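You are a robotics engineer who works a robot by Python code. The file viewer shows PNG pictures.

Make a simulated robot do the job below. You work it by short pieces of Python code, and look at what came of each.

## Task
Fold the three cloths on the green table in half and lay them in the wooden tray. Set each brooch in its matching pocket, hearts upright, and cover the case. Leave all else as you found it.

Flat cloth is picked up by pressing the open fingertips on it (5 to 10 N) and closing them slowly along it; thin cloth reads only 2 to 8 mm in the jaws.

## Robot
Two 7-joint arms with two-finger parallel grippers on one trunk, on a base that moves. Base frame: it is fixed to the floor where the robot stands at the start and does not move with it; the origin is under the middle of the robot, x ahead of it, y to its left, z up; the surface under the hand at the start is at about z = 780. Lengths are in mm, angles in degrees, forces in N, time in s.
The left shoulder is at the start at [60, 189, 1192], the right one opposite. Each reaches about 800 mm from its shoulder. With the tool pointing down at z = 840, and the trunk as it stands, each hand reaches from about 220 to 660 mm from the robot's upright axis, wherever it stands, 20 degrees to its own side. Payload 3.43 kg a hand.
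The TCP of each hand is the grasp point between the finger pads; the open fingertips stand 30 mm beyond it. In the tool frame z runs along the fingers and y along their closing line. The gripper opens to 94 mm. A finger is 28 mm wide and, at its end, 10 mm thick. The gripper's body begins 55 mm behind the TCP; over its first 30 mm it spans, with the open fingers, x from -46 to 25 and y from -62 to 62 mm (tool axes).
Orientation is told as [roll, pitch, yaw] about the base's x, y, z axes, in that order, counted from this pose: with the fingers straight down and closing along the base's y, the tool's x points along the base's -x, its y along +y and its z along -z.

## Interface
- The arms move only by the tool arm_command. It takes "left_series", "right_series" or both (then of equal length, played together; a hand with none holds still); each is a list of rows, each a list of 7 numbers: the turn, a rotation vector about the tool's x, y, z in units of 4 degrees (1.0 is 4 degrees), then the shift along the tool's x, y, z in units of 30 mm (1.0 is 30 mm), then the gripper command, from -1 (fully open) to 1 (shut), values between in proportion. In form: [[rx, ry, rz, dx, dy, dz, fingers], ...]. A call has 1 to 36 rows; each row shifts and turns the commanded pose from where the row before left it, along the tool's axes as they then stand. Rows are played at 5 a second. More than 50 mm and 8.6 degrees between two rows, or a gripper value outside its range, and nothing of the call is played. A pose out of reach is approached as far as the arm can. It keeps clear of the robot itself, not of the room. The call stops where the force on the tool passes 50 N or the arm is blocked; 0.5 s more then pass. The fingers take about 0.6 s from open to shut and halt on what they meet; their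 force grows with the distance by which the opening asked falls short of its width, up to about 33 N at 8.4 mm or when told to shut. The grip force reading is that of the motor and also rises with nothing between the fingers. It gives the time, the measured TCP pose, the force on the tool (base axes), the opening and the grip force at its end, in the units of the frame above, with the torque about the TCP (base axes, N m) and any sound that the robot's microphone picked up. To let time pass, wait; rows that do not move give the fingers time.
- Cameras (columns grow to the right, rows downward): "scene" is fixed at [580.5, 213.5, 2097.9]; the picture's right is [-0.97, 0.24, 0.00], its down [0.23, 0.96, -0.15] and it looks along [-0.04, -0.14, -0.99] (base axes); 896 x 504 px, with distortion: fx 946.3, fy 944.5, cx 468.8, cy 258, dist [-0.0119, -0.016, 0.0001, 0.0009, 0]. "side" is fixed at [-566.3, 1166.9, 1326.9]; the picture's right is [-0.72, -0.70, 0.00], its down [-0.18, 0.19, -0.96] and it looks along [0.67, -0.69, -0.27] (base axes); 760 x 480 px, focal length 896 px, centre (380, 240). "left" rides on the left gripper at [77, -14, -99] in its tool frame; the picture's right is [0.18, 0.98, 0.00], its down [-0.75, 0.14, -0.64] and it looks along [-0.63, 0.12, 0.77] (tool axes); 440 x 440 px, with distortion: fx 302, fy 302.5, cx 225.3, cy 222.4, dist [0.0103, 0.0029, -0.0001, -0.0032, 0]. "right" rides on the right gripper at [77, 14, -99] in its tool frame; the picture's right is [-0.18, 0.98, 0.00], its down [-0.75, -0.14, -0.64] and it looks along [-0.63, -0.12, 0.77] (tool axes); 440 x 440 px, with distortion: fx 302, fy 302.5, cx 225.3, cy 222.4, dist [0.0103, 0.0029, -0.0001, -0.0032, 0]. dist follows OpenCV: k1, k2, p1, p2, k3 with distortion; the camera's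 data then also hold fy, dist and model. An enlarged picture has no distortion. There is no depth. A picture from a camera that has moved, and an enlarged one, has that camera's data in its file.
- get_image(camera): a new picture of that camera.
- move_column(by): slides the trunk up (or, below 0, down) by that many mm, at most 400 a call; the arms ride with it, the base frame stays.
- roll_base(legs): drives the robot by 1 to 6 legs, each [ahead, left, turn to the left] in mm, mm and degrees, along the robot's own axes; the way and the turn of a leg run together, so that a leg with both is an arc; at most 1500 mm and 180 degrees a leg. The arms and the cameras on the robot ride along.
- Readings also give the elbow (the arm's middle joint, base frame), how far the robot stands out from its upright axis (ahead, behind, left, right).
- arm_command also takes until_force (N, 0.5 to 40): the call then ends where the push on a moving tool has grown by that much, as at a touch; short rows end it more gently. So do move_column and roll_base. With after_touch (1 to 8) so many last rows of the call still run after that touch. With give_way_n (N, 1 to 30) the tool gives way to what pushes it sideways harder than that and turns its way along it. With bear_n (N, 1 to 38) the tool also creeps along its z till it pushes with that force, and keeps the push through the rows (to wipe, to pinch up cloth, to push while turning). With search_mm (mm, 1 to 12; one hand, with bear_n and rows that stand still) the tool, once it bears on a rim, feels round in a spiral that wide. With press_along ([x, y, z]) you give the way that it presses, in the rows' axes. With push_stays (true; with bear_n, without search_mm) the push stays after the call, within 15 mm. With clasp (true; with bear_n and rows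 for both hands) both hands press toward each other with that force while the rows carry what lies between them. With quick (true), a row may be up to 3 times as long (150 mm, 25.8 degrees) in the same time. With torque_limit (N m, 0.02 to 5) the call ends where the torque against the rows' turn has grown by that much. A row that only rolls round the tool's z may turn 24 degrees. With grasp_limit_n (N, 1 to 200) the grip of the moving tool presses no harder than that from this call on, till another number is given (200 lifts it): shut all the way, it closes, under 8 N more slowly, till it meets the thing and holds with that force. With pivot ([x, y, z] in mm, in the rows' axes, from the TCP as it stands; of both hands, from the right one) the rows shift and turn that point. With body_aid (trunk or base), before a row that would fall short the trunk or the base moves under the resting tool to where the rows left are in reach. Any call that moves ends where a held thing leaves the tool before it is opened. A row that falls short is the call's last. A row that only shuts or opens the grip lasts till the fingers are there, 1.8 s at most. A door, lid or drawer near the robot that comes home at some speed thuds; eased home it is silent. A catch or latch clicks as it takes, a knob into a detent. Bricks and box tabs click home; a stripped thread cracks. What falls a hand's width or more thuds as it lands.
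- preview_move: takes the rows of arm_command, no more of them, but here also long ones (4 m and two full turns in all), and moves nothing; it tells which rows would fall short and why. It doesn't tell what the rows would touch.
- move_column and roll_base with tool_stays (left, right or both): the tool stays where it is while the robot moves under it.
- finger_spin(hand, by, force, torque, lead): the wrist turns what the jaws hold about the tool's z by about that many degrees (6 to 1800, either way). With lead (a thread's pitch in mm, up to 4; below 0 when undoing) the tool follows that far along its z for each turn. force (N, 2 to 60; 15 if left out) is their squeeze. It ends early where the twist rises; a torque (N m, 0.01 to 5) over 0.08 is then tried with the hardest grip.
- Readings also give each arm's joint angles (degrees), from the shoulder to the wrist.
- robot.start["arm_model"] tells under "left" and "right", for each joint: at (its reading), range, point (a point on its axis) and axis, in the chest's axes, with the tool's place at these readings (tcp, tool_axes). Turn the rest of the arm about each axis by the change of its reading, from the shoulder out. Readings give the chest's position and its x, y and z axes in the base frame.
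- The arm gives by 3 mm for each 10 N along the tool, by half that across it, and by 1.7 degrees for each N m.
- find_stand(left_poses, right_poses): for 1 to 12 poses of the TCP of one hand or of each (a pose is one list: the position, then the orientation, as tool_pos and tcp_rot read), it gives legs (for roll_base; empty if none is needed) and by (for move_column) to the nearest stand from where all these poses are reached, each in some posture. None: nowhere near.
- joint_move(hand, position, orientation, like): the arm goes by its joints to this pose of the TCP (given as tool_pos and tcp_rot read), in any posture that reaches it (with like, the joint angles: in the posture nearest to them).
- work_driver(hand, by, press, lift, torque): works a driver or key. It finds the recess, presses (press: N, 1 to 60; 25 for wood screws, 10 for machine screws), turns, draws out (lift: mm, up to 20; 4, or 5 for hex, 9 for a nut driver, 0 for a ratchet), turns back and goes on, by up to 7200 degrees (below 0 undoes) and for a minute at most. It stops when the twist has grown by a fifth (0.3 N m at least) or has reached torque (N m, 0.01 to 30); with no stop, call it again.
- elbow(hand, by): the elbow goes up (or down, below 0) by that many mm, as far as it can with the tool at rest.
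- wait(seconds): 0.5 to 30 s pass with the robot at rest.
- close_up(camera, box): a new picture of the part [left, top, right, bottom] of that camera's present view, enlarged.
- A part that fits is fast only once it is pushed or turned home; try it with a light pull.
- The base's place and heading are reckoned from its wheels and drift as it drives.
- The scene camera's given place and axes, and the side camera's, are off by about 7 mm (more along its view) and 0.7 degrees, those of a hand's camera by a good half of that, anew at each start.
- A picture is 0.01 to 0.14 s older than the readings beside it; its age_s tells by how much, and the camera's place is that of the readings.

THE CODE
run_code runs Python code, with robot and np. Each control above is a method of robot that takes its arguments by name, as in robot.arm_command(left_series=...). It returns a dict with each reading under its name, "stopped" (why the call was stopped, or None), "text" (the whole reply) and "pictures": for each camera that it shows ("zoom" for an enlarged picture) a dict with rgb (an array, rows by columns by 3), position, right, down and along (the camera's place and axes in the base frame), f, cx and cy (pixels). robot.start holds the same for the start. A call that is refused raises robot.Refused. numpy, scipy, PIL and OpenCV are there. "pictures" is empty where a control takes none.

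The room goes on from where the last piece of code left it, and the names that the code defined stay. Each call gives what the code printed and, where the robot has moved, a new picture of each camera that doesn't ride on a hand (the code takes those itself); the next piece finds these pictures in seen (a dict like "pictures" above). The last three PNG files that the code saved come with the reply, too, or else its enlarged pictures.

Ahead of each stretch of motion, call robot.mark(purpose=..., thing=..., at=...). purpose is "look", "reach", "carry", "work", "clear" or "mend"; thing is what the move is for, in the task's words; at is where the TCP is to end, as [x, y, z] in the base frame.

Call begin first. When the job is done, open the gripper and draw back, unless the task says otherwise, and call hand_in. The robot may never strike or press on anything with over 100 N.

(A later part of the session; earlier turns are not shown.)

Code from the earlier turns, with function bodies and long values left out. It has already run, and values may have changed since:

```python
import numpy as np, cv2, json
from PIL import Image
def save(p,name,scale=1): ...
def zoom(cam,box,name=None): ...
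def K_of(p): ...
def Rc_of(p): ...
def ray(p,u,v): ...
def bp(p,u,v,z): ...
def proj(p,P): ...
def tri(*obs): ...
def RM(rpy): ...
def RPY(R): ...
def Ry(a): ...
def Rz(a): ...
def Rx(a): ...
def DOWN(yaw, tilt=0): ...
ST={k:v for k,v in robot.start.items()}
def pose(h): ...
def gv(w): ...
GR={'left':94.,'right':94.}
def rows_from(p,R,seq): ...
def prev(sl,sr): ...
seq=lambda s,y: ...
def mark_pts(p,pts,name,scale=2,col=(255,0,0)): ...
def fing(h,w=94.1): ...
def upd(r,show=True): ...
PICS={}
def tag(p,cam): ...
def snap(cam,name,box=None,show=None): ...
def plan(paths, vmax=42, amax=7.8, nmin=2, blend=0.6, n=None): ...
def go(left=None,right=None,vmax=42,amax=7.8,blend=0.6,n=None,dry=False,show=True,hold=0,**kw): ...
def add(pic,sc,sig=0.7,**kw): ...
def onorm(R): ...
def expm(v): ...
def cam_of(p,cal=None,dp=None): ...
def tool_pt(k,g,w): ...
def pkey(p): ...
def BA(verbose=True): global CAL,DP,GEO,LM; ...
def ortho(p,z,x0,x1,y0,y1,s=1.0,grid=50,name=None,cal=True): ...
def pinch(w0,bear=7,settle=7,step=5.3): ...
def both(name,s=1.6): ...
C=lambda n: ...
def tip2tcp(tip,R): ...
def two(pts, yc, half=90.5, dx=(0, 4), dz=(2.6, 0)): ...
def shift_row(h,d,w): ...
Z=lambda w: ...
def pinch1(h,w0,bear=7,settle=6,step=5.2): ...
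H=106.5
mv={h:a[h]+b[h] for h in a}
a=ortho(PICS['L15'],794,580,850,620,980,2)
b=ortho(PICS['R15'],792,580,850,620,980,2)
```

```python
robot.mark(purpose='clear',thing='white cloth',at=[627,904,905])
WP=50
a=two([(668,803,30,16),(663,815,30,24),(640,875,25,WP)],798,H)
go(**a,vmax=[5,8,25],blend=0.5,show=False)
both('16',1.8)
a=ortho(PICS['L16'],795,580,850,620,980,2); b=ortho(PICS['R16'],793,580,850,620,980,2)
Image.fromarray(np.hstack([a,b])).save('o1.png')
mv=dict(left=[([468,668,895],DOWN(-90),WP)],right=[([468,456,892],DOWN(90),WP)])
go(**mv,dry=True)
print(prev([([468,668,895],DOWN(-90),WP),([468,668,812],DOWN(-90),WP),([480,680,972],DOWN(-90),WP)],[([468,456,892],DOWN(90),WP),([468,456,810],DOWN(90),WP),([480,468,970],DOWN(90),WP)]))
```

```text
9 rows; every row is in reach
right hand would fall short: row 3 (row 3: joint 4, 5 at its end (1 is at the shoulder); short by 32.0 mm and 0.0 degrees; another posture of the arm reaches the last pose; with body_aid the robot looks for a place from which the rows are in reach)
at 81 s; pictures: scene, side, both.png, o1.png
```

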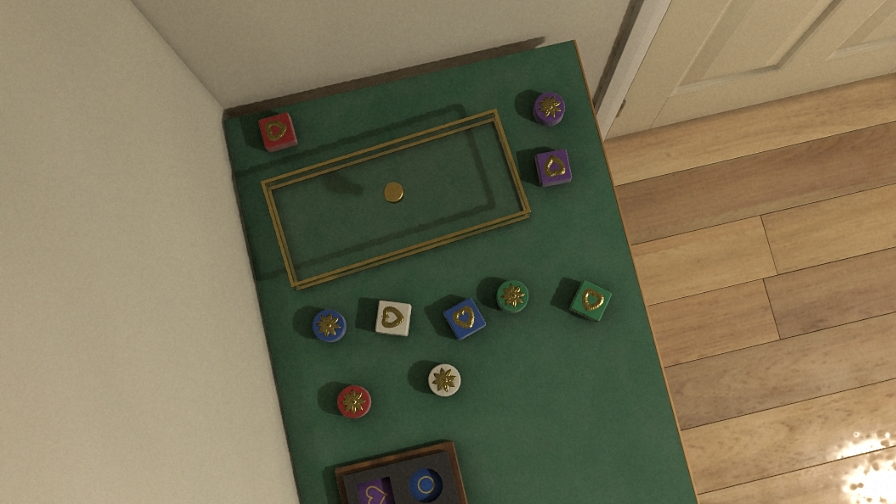

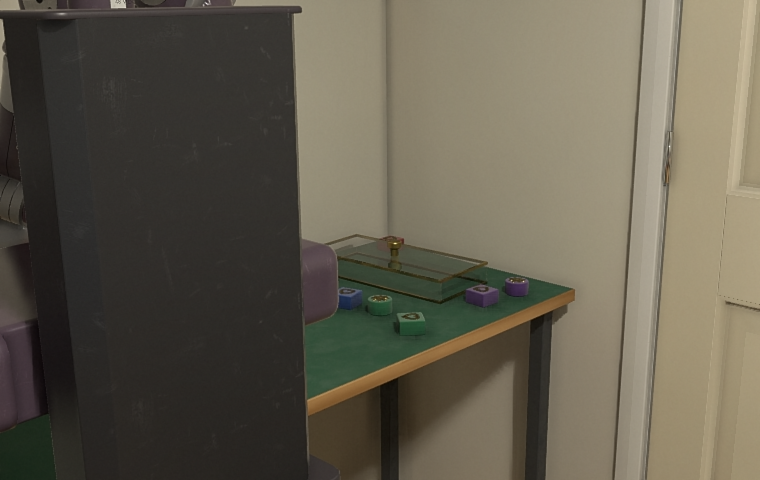

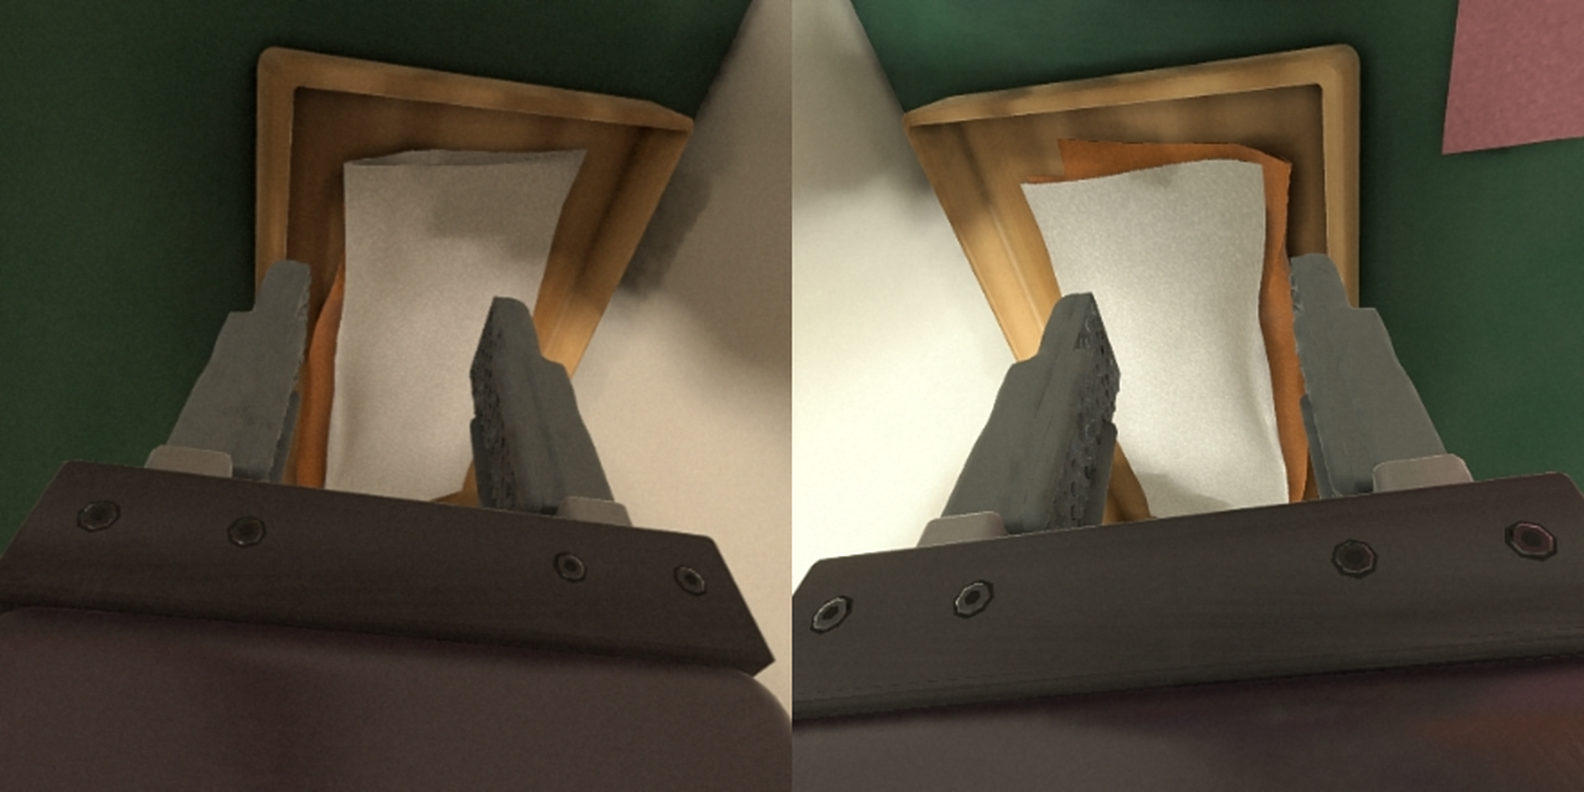

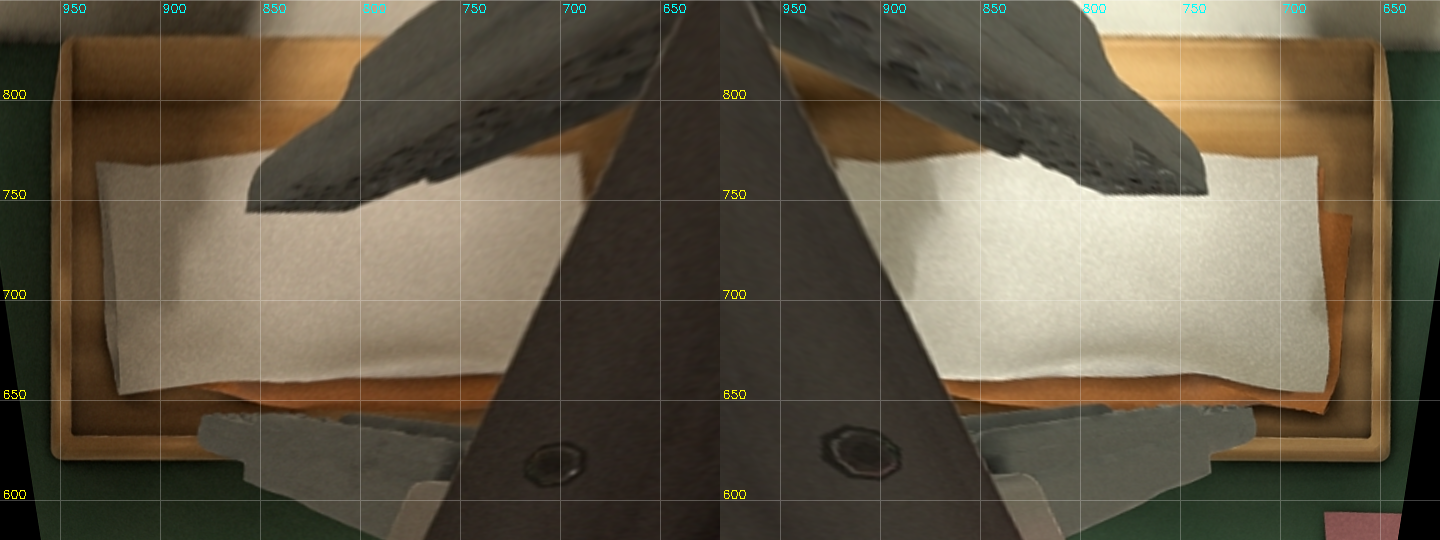

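```python
print(ST['left_joint angles'],ST['right_joint angles'])
def previewpath(left=None,right=None,**kw):
    paths={}
    for h,W in(('left',left),('right',right)):
        if W: paths[h]=[(*pose(h),GR[h])]+[(np.array(a,float),b,c) for a,b,c in W]
    S=plan(paths,n=36,blend=0.3,**kw)
    print(robot.preview_move(**{h+'_series':rows_from(*pose(h),S[h]) for h in S})['text'])
for dy in (0,60,110):
  for xs in(480,540):
    H=106
    a=two([(468,862,0,WP),(468,780,0,WP),(470+(xs-480)/2,890,0,0),(xs,942,5,0)],562+dy,H,dx=(0,0)); b=two([(777,940,30,0),(668,805,30,0)],798+dy,H)
    print(dy,xs,end=' '); previewpath(a['left']+b['left'],a['right']+b['right'])
```

```text
[-12.7, 8.4, 75.1, 75.4, -123.2, 6.0, 44.5] [-17.2, 10.5, 74.1, 73.8, -108.7, 7.9, 35.1]
0 480 every row is in reach
0 540 every row is in reach
60 480 every row is in reach
60 540 every row is in reach
110 480 every row is in reach
110 540 every row is in reach
at 81 s; pictures: scene, side
```

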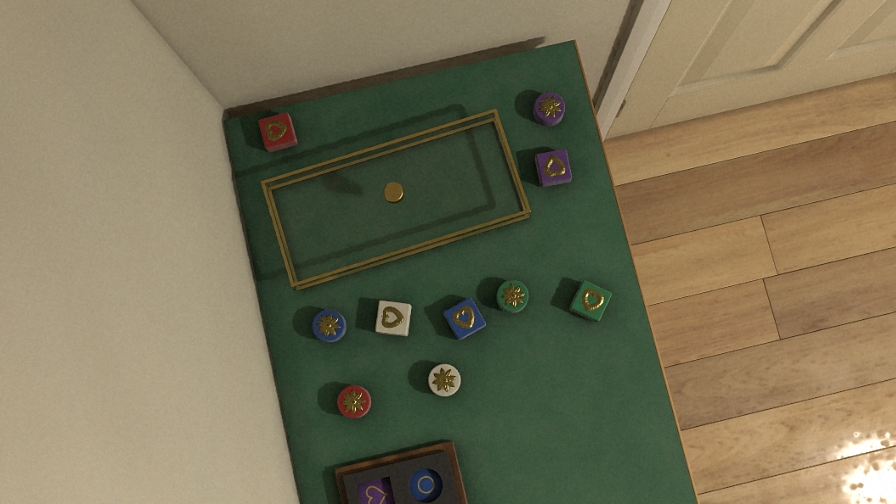

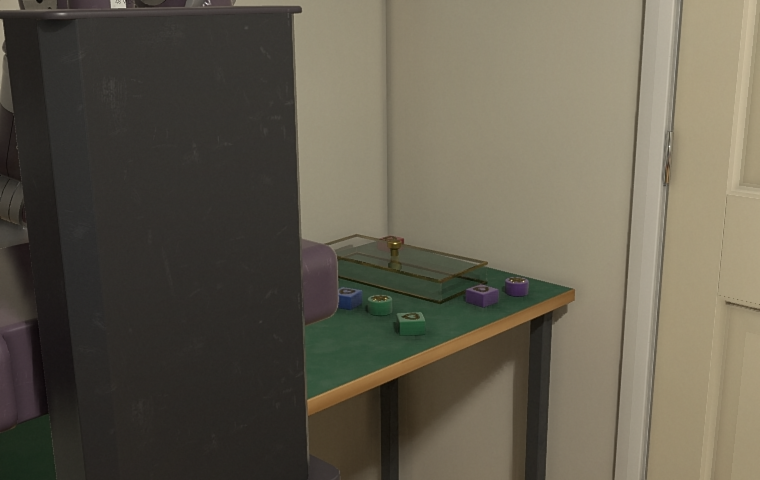

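```python
robot.mark(purpose='reach',thing='pink cloth',at=[468,668,813])
mv=dict(left=[([585,840,912],DOWN(-90),WP),([468,668,895],DOWN(-90),WP)],right=[([588,628,909],DOWN(90),WP),([468,458,892],DOWN(90),WP)])
go(**mv,dry=True)
go(**mv)
print(ST['left_joint angles'],ST['right_joint angles'])
both('17',1.8)
a=ortho(PICS['L17'],783,300,660,540,760,2.5); b=ortho(PICS['R17'],781,300,660,380,600,2.5)
Image.fromarray(np.hstack([a,b])).save('o1.png')
```

```text
10 rows; every row is in reach
10 rows
t 85.1 stopped None base [174.3, 782.9, 0.4] chest [175.2, 780.5, 1190.1]
  left [467.6, 668.2, 893.7] [0.2, 0.3, -89.9] F [-0.1, -0.1, 0.3] w 49.9 g 0.0
  right [467.5, 458.3, 892.7] [0.0, 0.0, 89.9] F [-0.1, 0.2, 0.2] w 49.9 g 0.0
[-52.9, 36.0, 34.1, 89.3, -1.1, 20.6, -36.5] [30.5, 26.6, 38.1, 114.6, -9.2, 0.6, -110.8]
at 85 s; pictures: scene, side, both.png, o1.png
```

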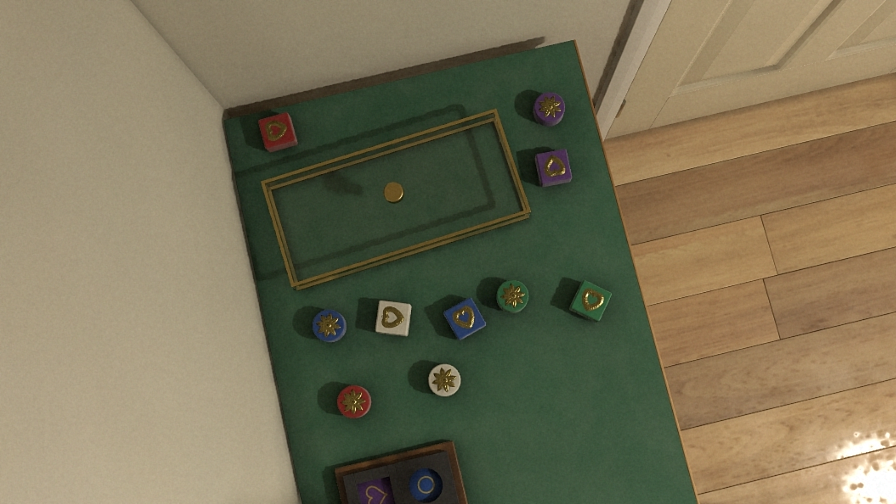

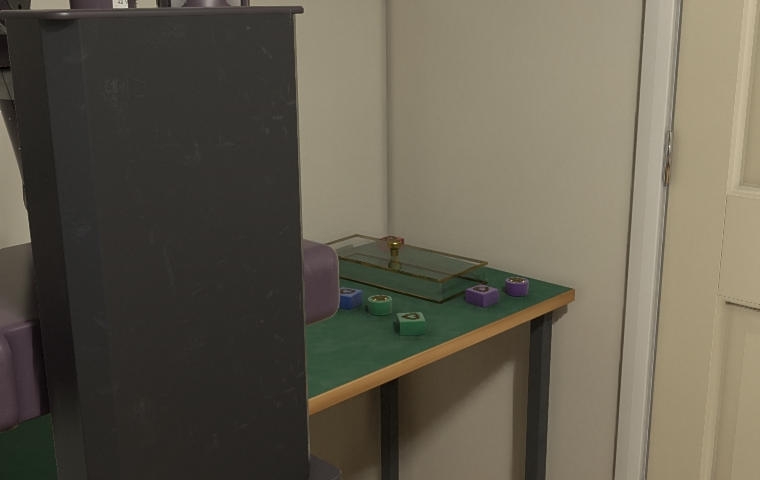

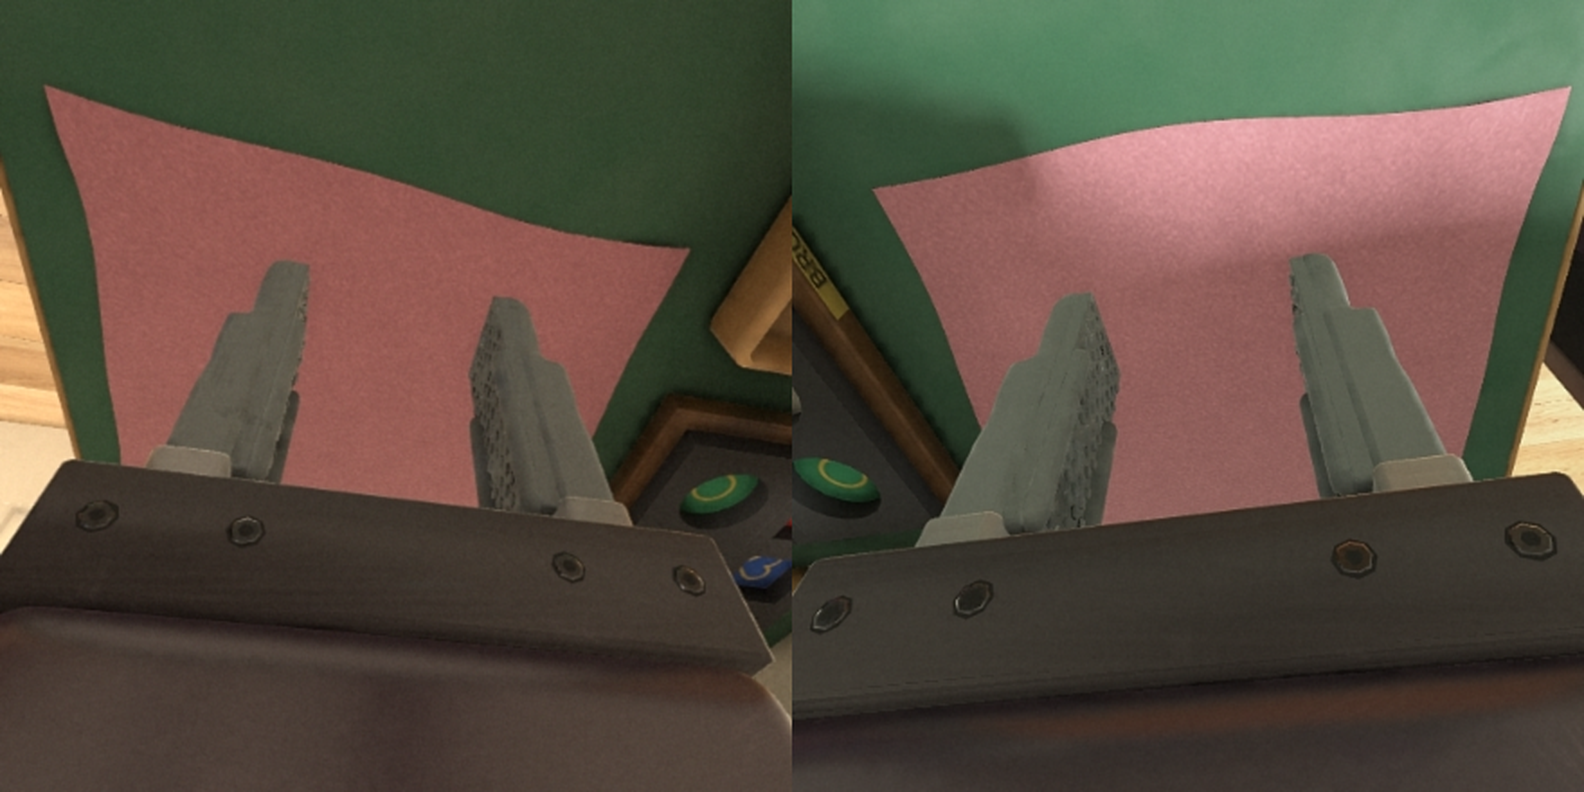

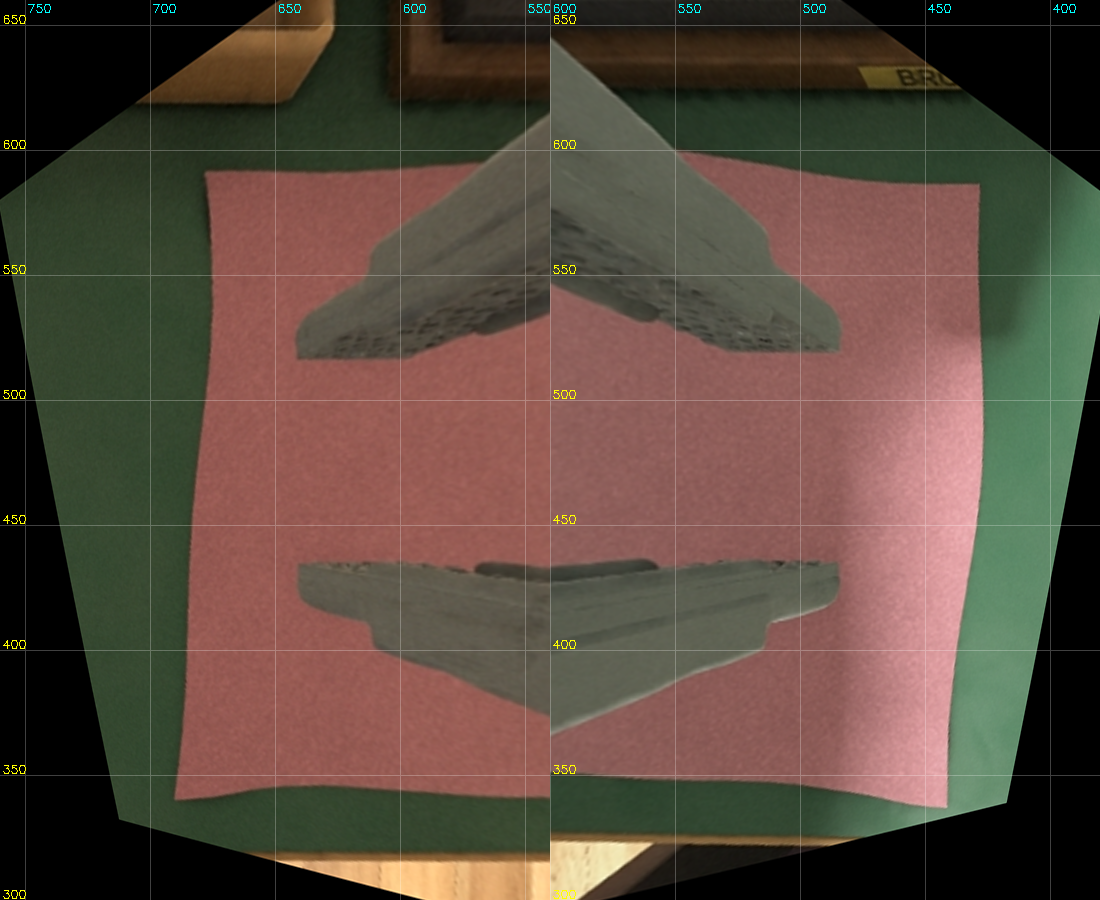

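```python
go(left=[([466.5,662,820],DOWN(-92.5),52)],right=[([462.5,447,814.5],DOWN(87.5),46)],vmax=30,show=False)
robot.mark(purpose='work',thing='pink cloth',at=[462,447,811])
r=pinch1('right',46,bear=8,step=4.6)
both('18',1.8);
```

```text
t 95.9 stopped None base [174.3, 782.9, 0.4] chest [174.5, 780.4, 1190.2]
  left [466.8, 661.9, 820.0] [0.3, 0.1, -92.4] F [0.1, 0.0, 0.3] w 52.9 g 0.1
  right [463.9, 446.7, 811.0] [-0.2, 0.2, 87.5] F [-0.7, -0.4, 8.1] w 3.0 g 4.6
at 96 s; pictures: scene, side, both.png
```

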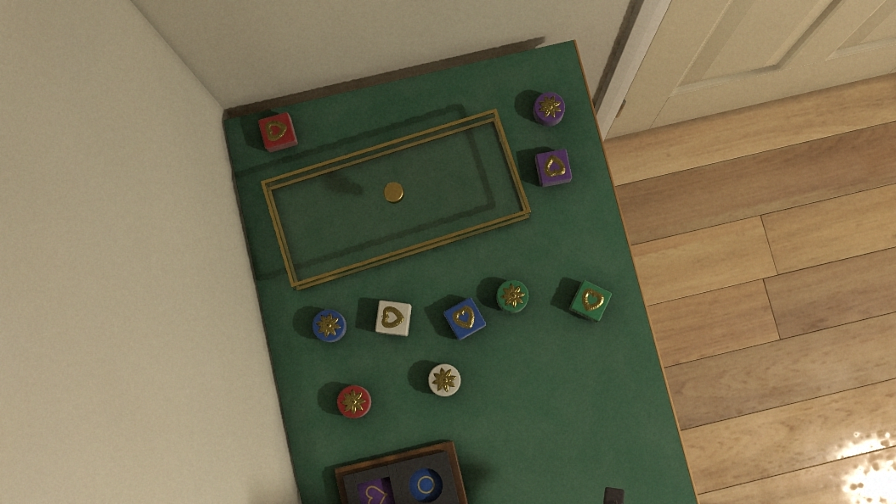

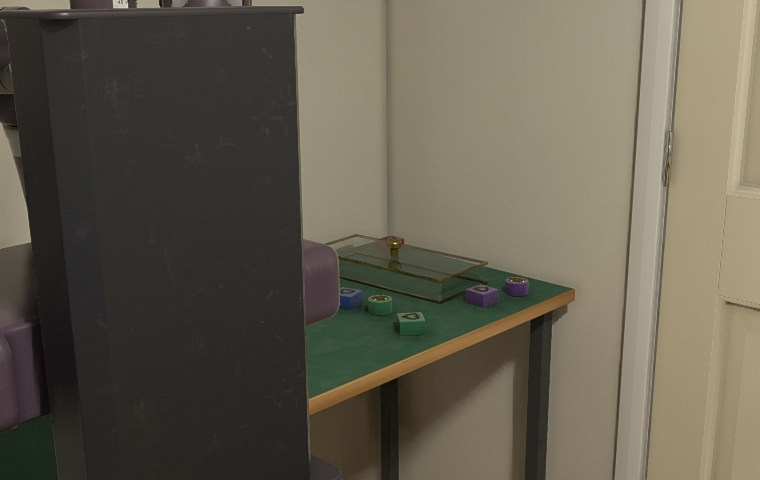

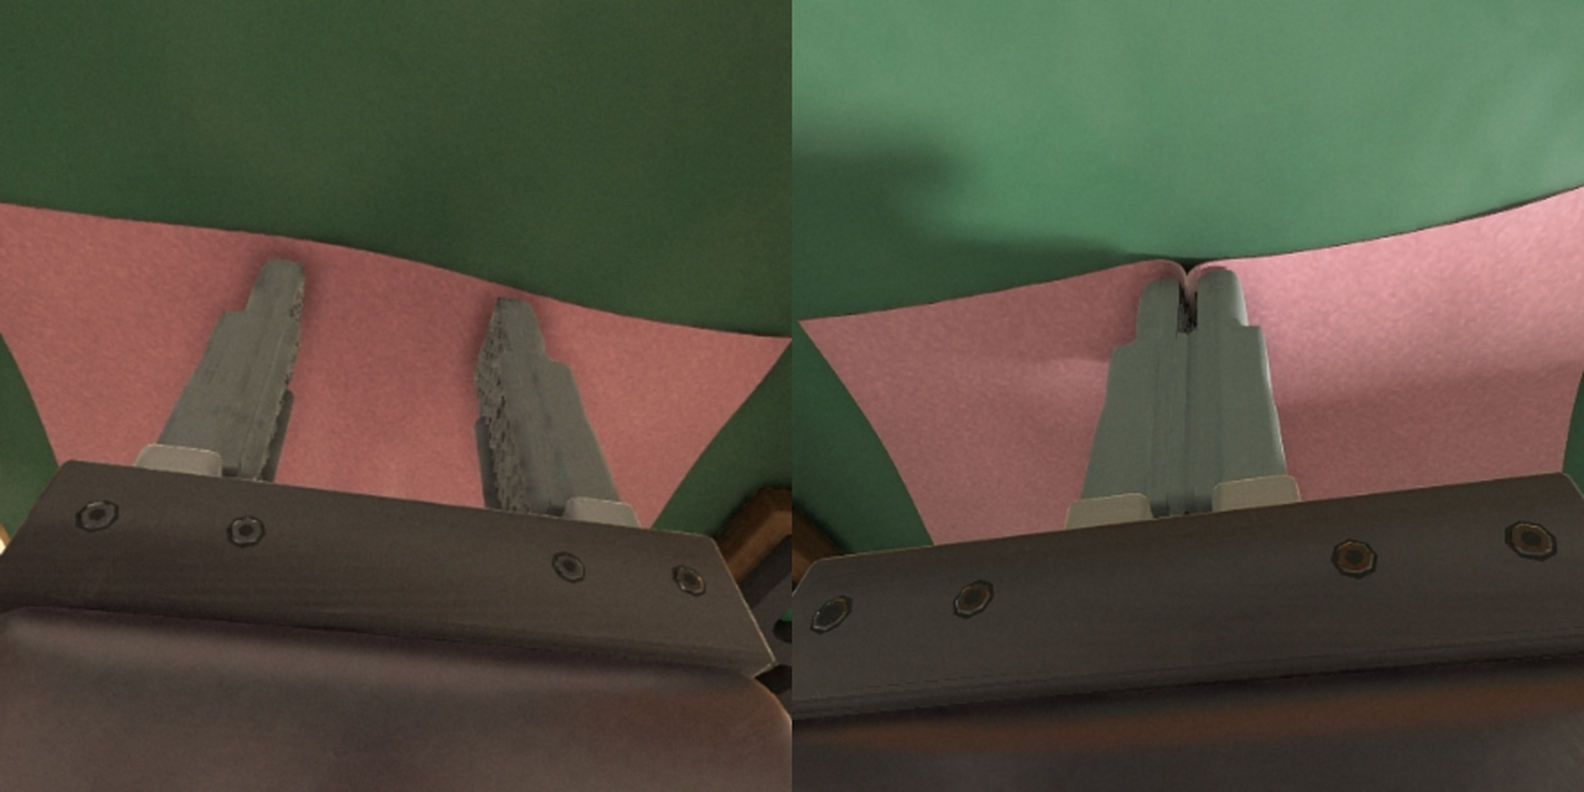

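```python
print(r['text'])
a=ortho(PICS['L18'],783,320,620,560,720,2.5); b=ortho(PICS['R18'],781,320,620,400,560,2.5)
Image.fromarray(np.hstack([a,b])).save('o1.png')
```

```text
time_s: 95.9
left_tool_pos: [466.8, 661.9, 820.0]
left_tcp_rot: [0.3, 0.1, -92.4]
left_contact_force: [0.1, 0.0, 0.3]
left_mean force: [0.05, -0.02, 0.36]
left_ft_torque: [0.0, 0.0, 0.0]
left_width: 52.9
left_grasp_force: 0.1
left_joint angles: [-53.4, 48.8, 35.3, 80.5, -1.0, 15.4, -38.5]
left_elbow: [401.9, 747.0, 1276.8]
right_tool_pos: [463.9, 446.7, 811.0]
right_tcp_rot: [-0.2, 0.2, 87.5]
right_contact_force: [-0.7, -0.4, 8.1]
right_mean force: [-0.05, -0.15, 7.65]
right_ft_torque: [-0.05, 0.0, 0.0]
right_width: 3.0
right_grasp_force: 4.6
right_joint angles: [33.0, 27.8, 65.6, 85.7, -11.2, 0.5, -108.9]
right_elbow: [430.1, 470.2, 1287.0]
right joints allow a turn about the tool's z of: [360.0, -210.0]
trunk travel left (down, up): [-763.0, 227.0]
robot x, y, heading: [174.3, 782.9, 0.4]
stands out: [350.0, 240.0, 280.0, 440.0]
chest position: [174.5, 780.4, 1190.2]
chest axes: [[1.0, 0.0081, -0.0006], [-0.0081, 1.0, 0.0011], [0.0006, -0.0011, 1.0]]
stops so far: 1
at 96 s; pictures: o1.png
```

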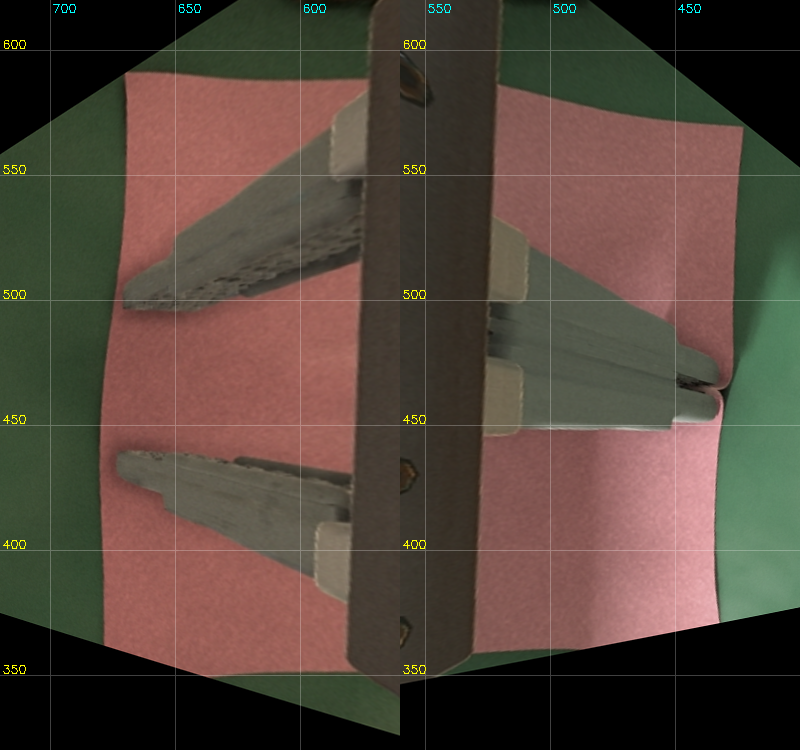

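```python
robot.mark(purpose='work',thing='pink cloth',at=[468,659,813])
ws=[52]*6+list(np.linspace(52,0,11)[1:])+[0,0]
rl=[shift_row('left',[1,-3,-3],52)]+[Z(w) for w in ws]
r=upd(robot.arm_command(left_series=rl,right_series=[Z(0)]*len(rl),bear_n=7)); GR['left']=0
both('19',1.8)
a=ortho(PICS['L19'],783,320,620,560,720,2.5); b=ortho(PICS['R19'],781,320,620,400,560,2.5)
Image.fromarray(np.hstack([a,b])).save('o1.png')
```

```text
t 101.9 stopped None base [174.3, 782.9, 0.4] chest [174.2, 780.5, 1190.3]
  left [468.2, 658.3, 814.3] [0.2, 0.0, -92.7] F [0.8, 0.1, 6.4] w 2.1 g 33.1
  right [463.6, 446.7, 811.0] [-0.2, 0.2, 87.5] F [-1.5, -1.4, 10.2] w 2.1 g 33.5
at 102 s; pictures: scene, side, both.png, o1.png
```

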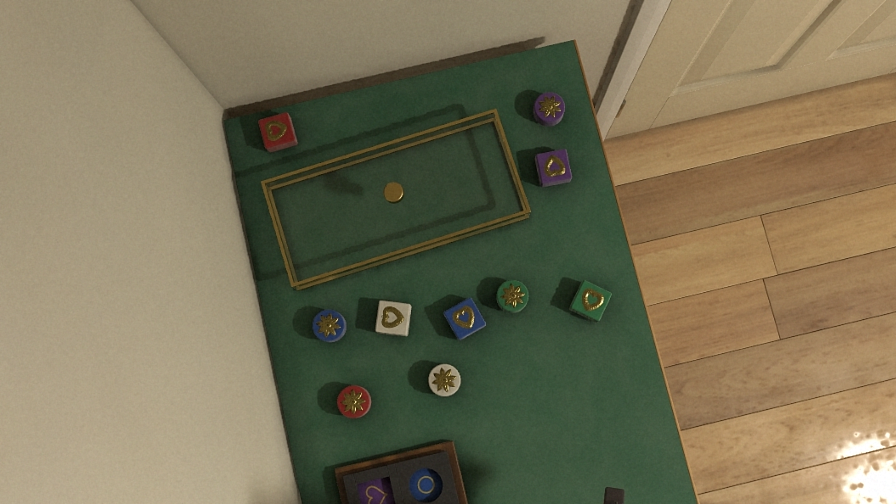

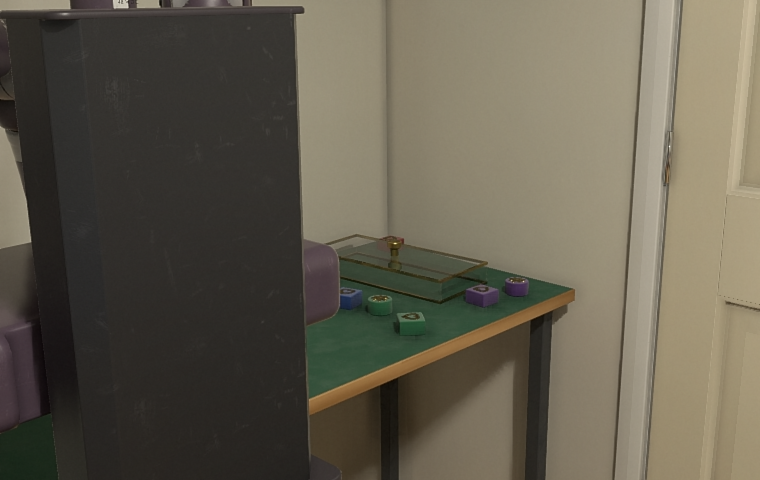

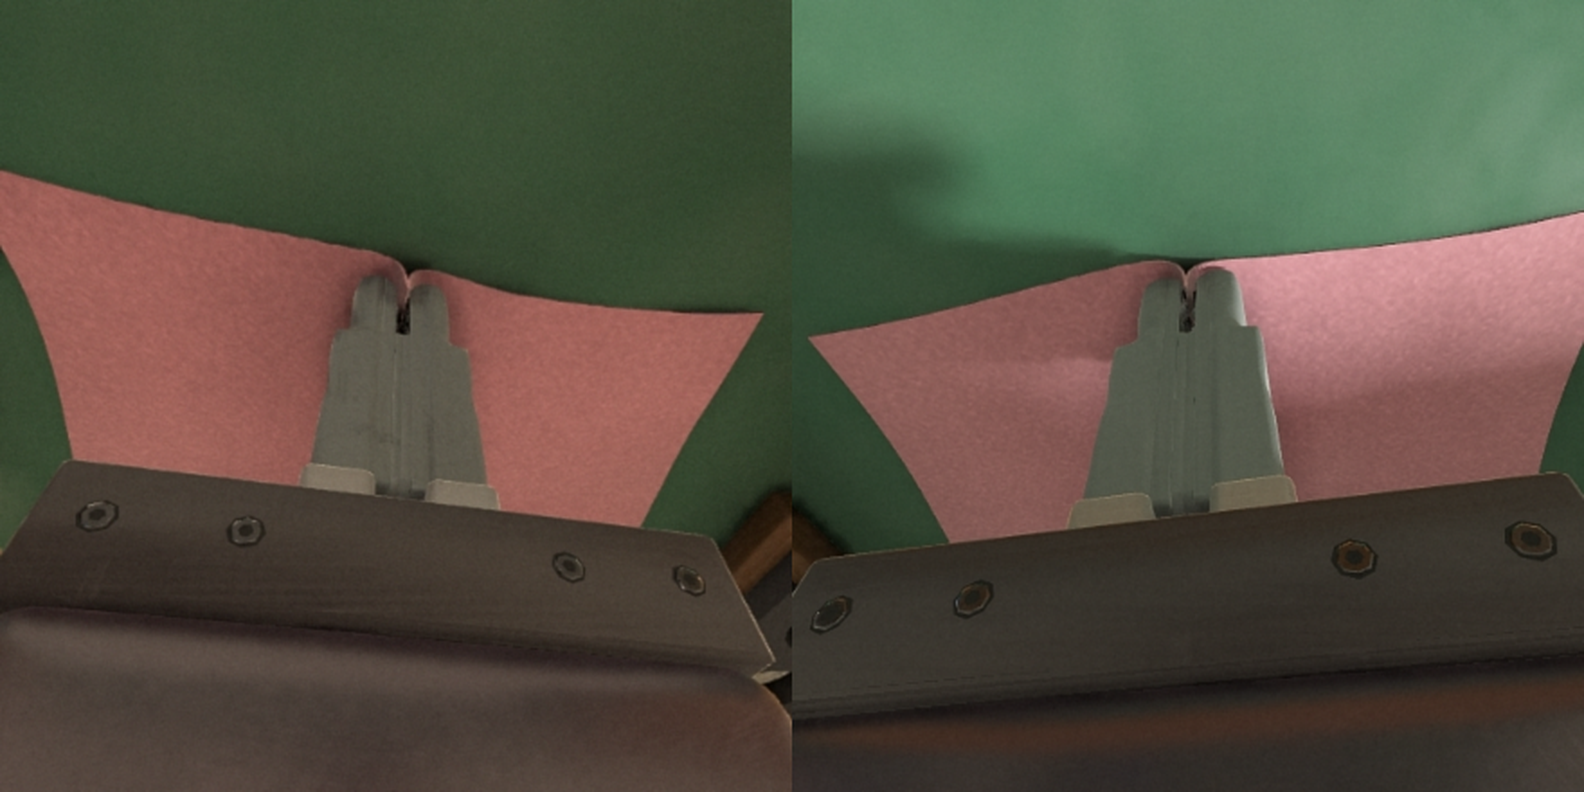

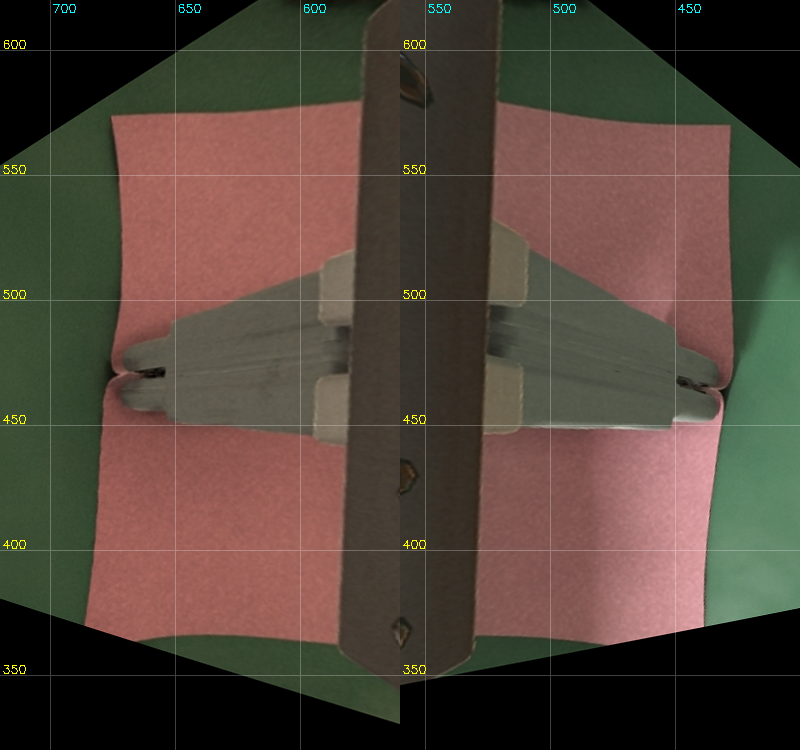

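```python
robot.mark(purpose='carry',thing='pink cloth',at=[653,903,834])
H=105.6
def cat(*ms): return {h:sum([m[h] for m in ms],[]) for h in ms[0]}
mv=cat(two([(470,900,0,0)],553,H,dx=(2,-2)),two([(520,945,3,0)],595,H,dx=(0,2)),two([(775,944,30,0)],797,H))
go(**mv,vmax=[20,26,34],blend=1.2,dry=True)
go(**mv,vmax=[20,26,34],blend=1.2)
print(ST['left_joint angles'],ST['right_joint angles'])
both('20',1.8);
```

```text
22 rows; every row is in reach
22 rows
t 107.4 stopped None base [174.3, 782.9, 0.4] chest [176.6, 781.9, 1193.0]
  left [759.8, 903.2, 968.3] [29.9, -0.2, -90.2] F [-0.1, 0.3, -0.3] w 2.1 g 32.7
  right [764.1, 690.7, 966.5] [-29.5, 0.0, 90.0] F [0.6, -0.3, 0.0] w 2.1 g 33.3
[-9.5, 31.5, 39.0, 74.5, -39.1, 6.7, -43.3] [-12.4, 30.2, 44.7, 67.1, -35.9, 10.9, -43.4]
at 108 s; pictures: scene, side, both.png
```

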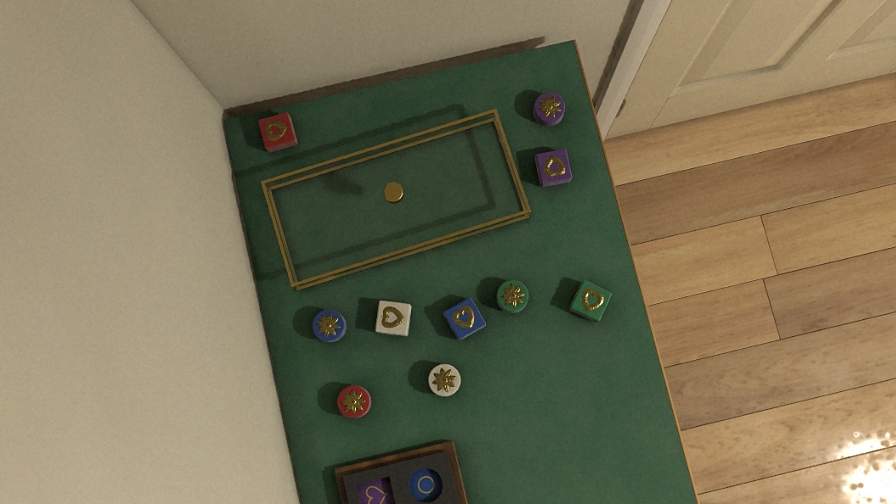

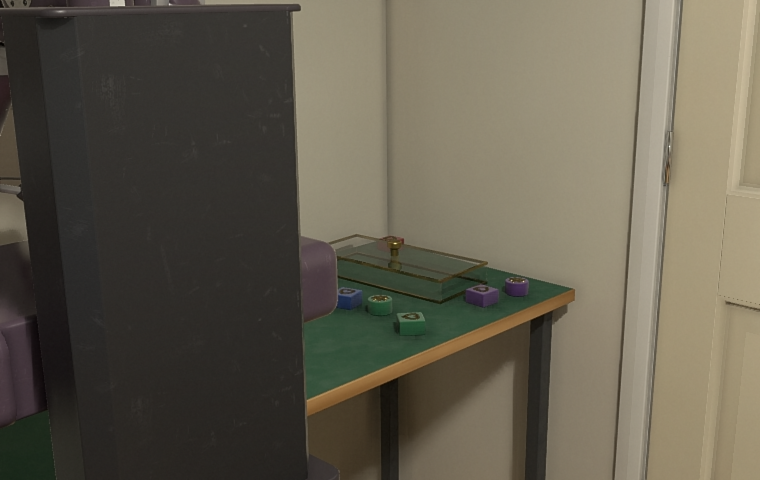

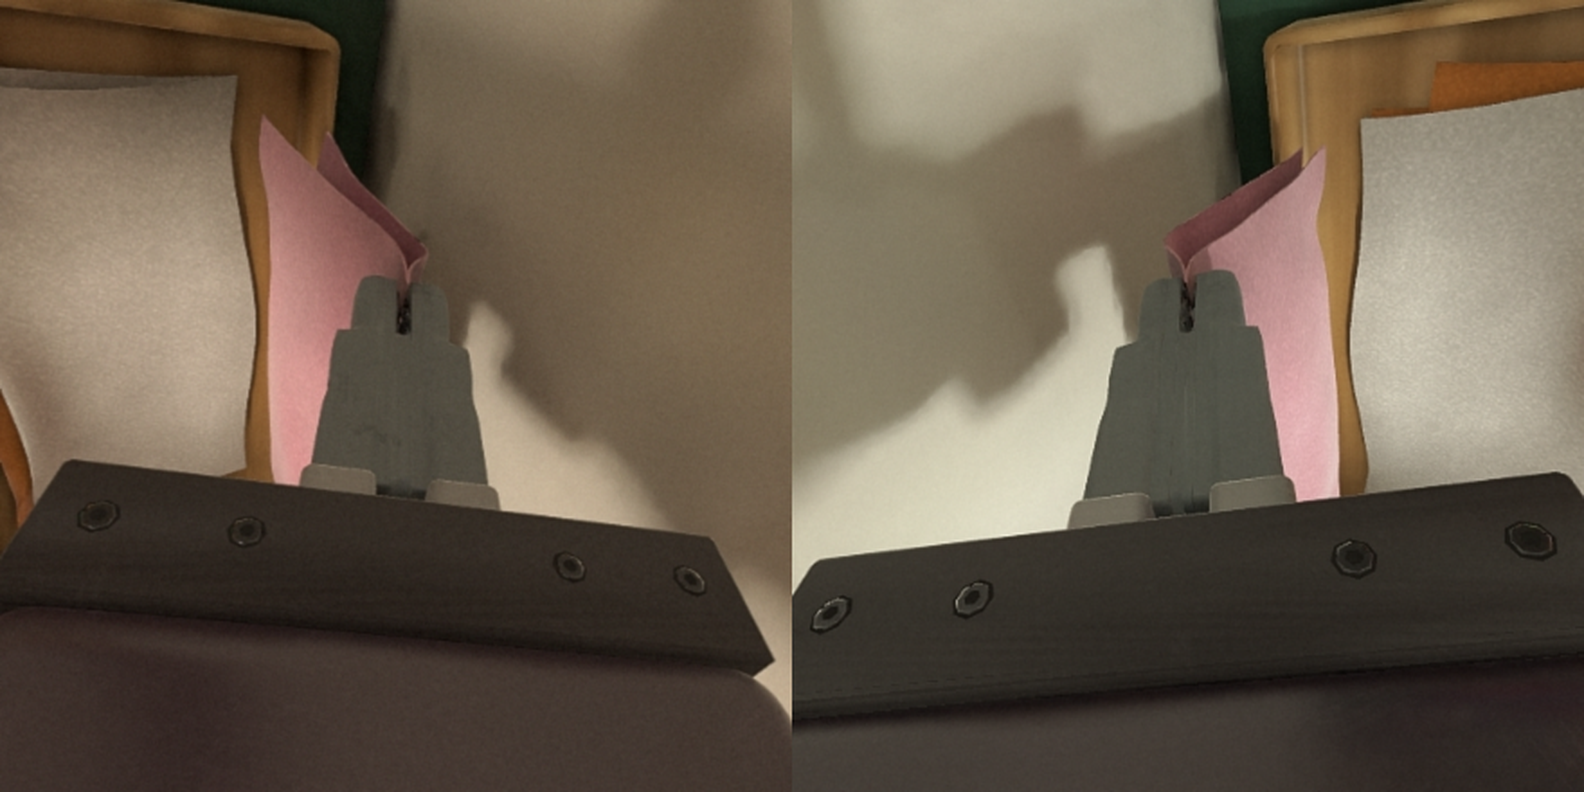

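```python
a=two([(777,901,30,0),(757,880,30,0),(723,851,30,0),(693,826,30,0),(668,807,30,0)],797,H)
go(**a,vmax=14,blend=0.8)
both('21',1.8);
```

```text
16 rows
t 111.8 stopped None base [174.3, 782.9, 0.4] chest [176.0, 781.9, 1192.6]
  left [652.5, 902.4, 836.4] [29.9, 0.0, -89.7] F [0.0, 0.8, -0.1] w 2.1 g 33.0
  right [657.8, 691.9, 832.6] [-30.1, -0.2, 90.0] F [1.2, -0.4, -0.2] w 2.1 g 33.0
at 112 s; pictures: scene, side, both.png
```

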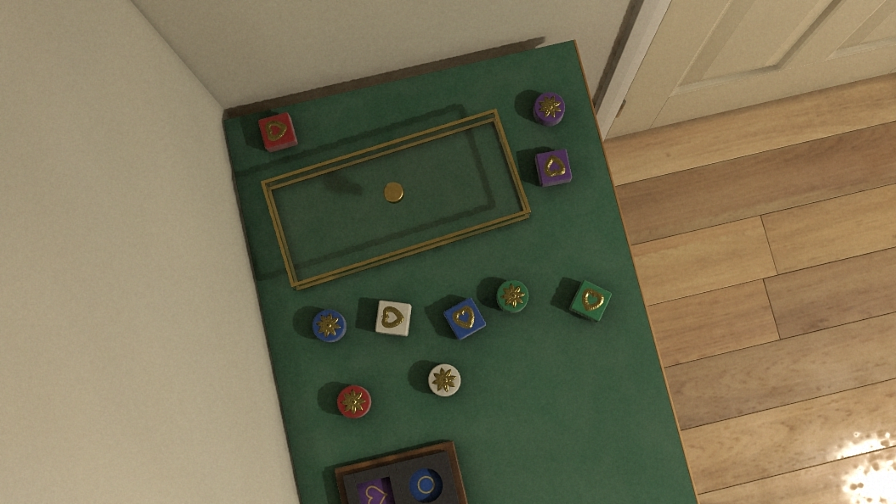

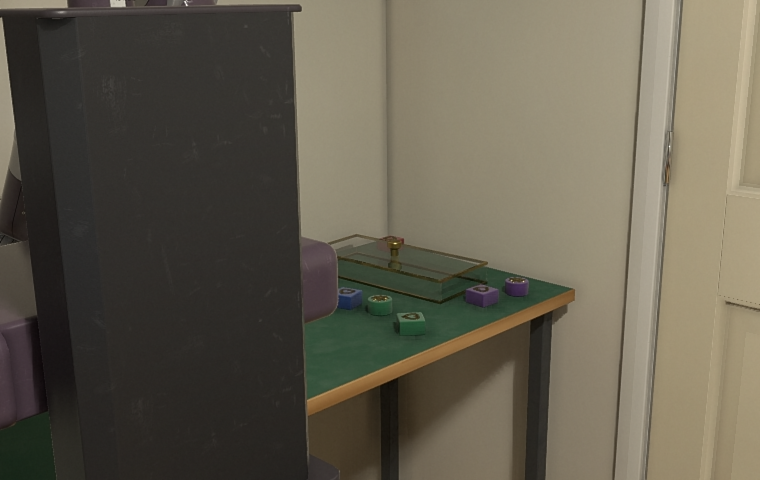

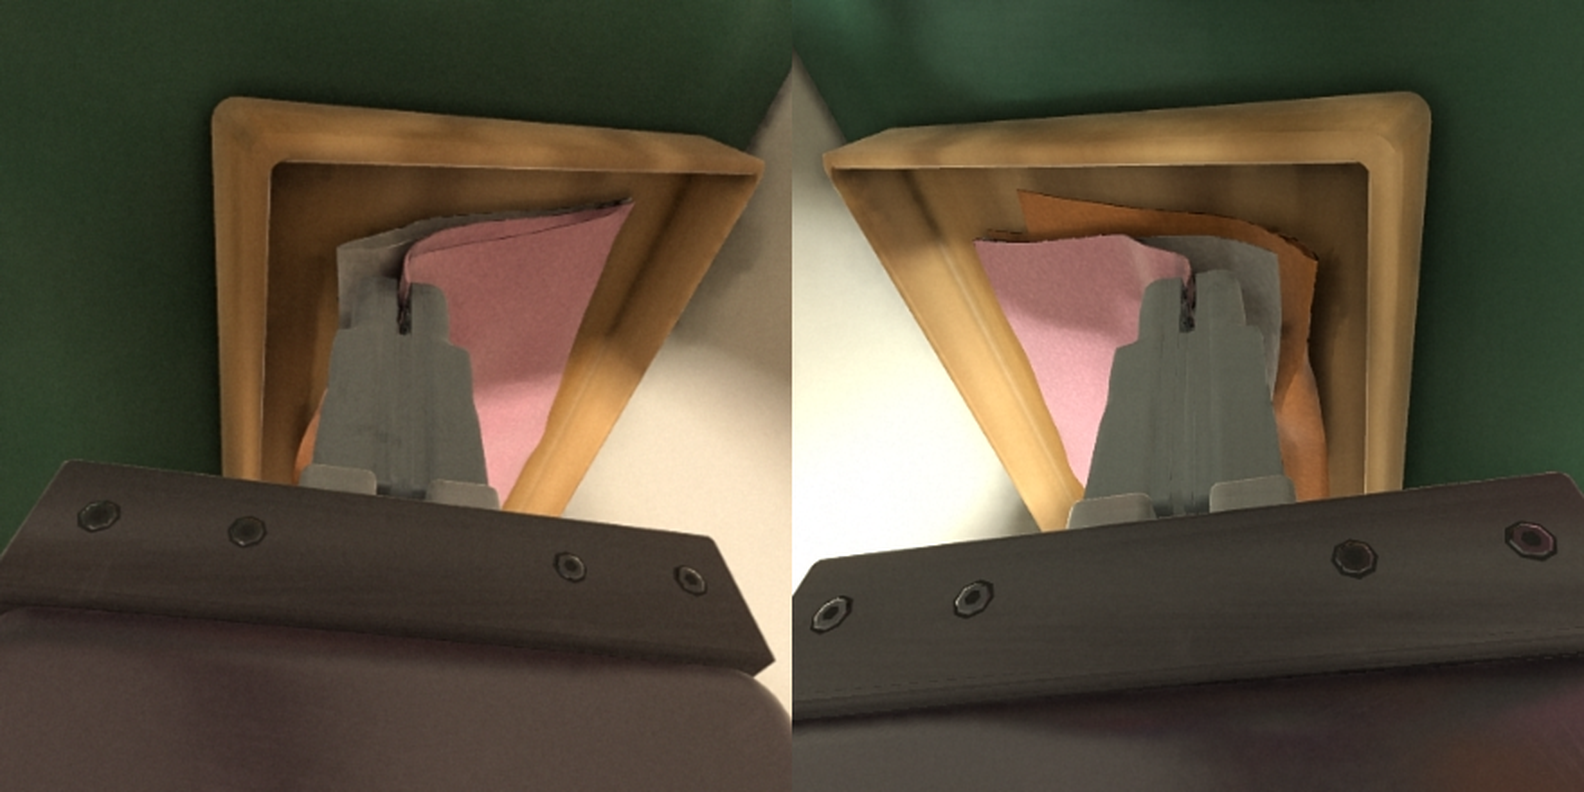

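```python
robot.mark(purpose='clear',thing='pink cloth',at=[627,903,907])
a=two([(668,807,30,16),(663,819,30,24),(642,877,25,50)],797,H)
go(**a,vmax=[5,8,25],blend=0.5)
both('22',1.8)
a=ortho(PICS['L22'],797,580,850,620,980,2); b=ortho(PICS['R22'],795,580,850,620,980,2)
Image.fromarray(np.hstack([a,b])).save('o1.png')
```

```text
6 rows
t 113.5 stopped None base [174.3, 782.9, 0.4] chest [176.0, 781.8, 1196.2]
  left [629.6, 902.8, 906.1] [25.0, 0.1, -90.2] F [-0.1, 0.5, -0.2] w 49.9 g 0.1
  right [633.4, 691.7, 904.0] [-25.1, 0.0, 89.9] F [1.3, -0.6, -0.4] w 49.9 g 0.0
at 113 s; pictures: scene, side, both.png, o1.png
```

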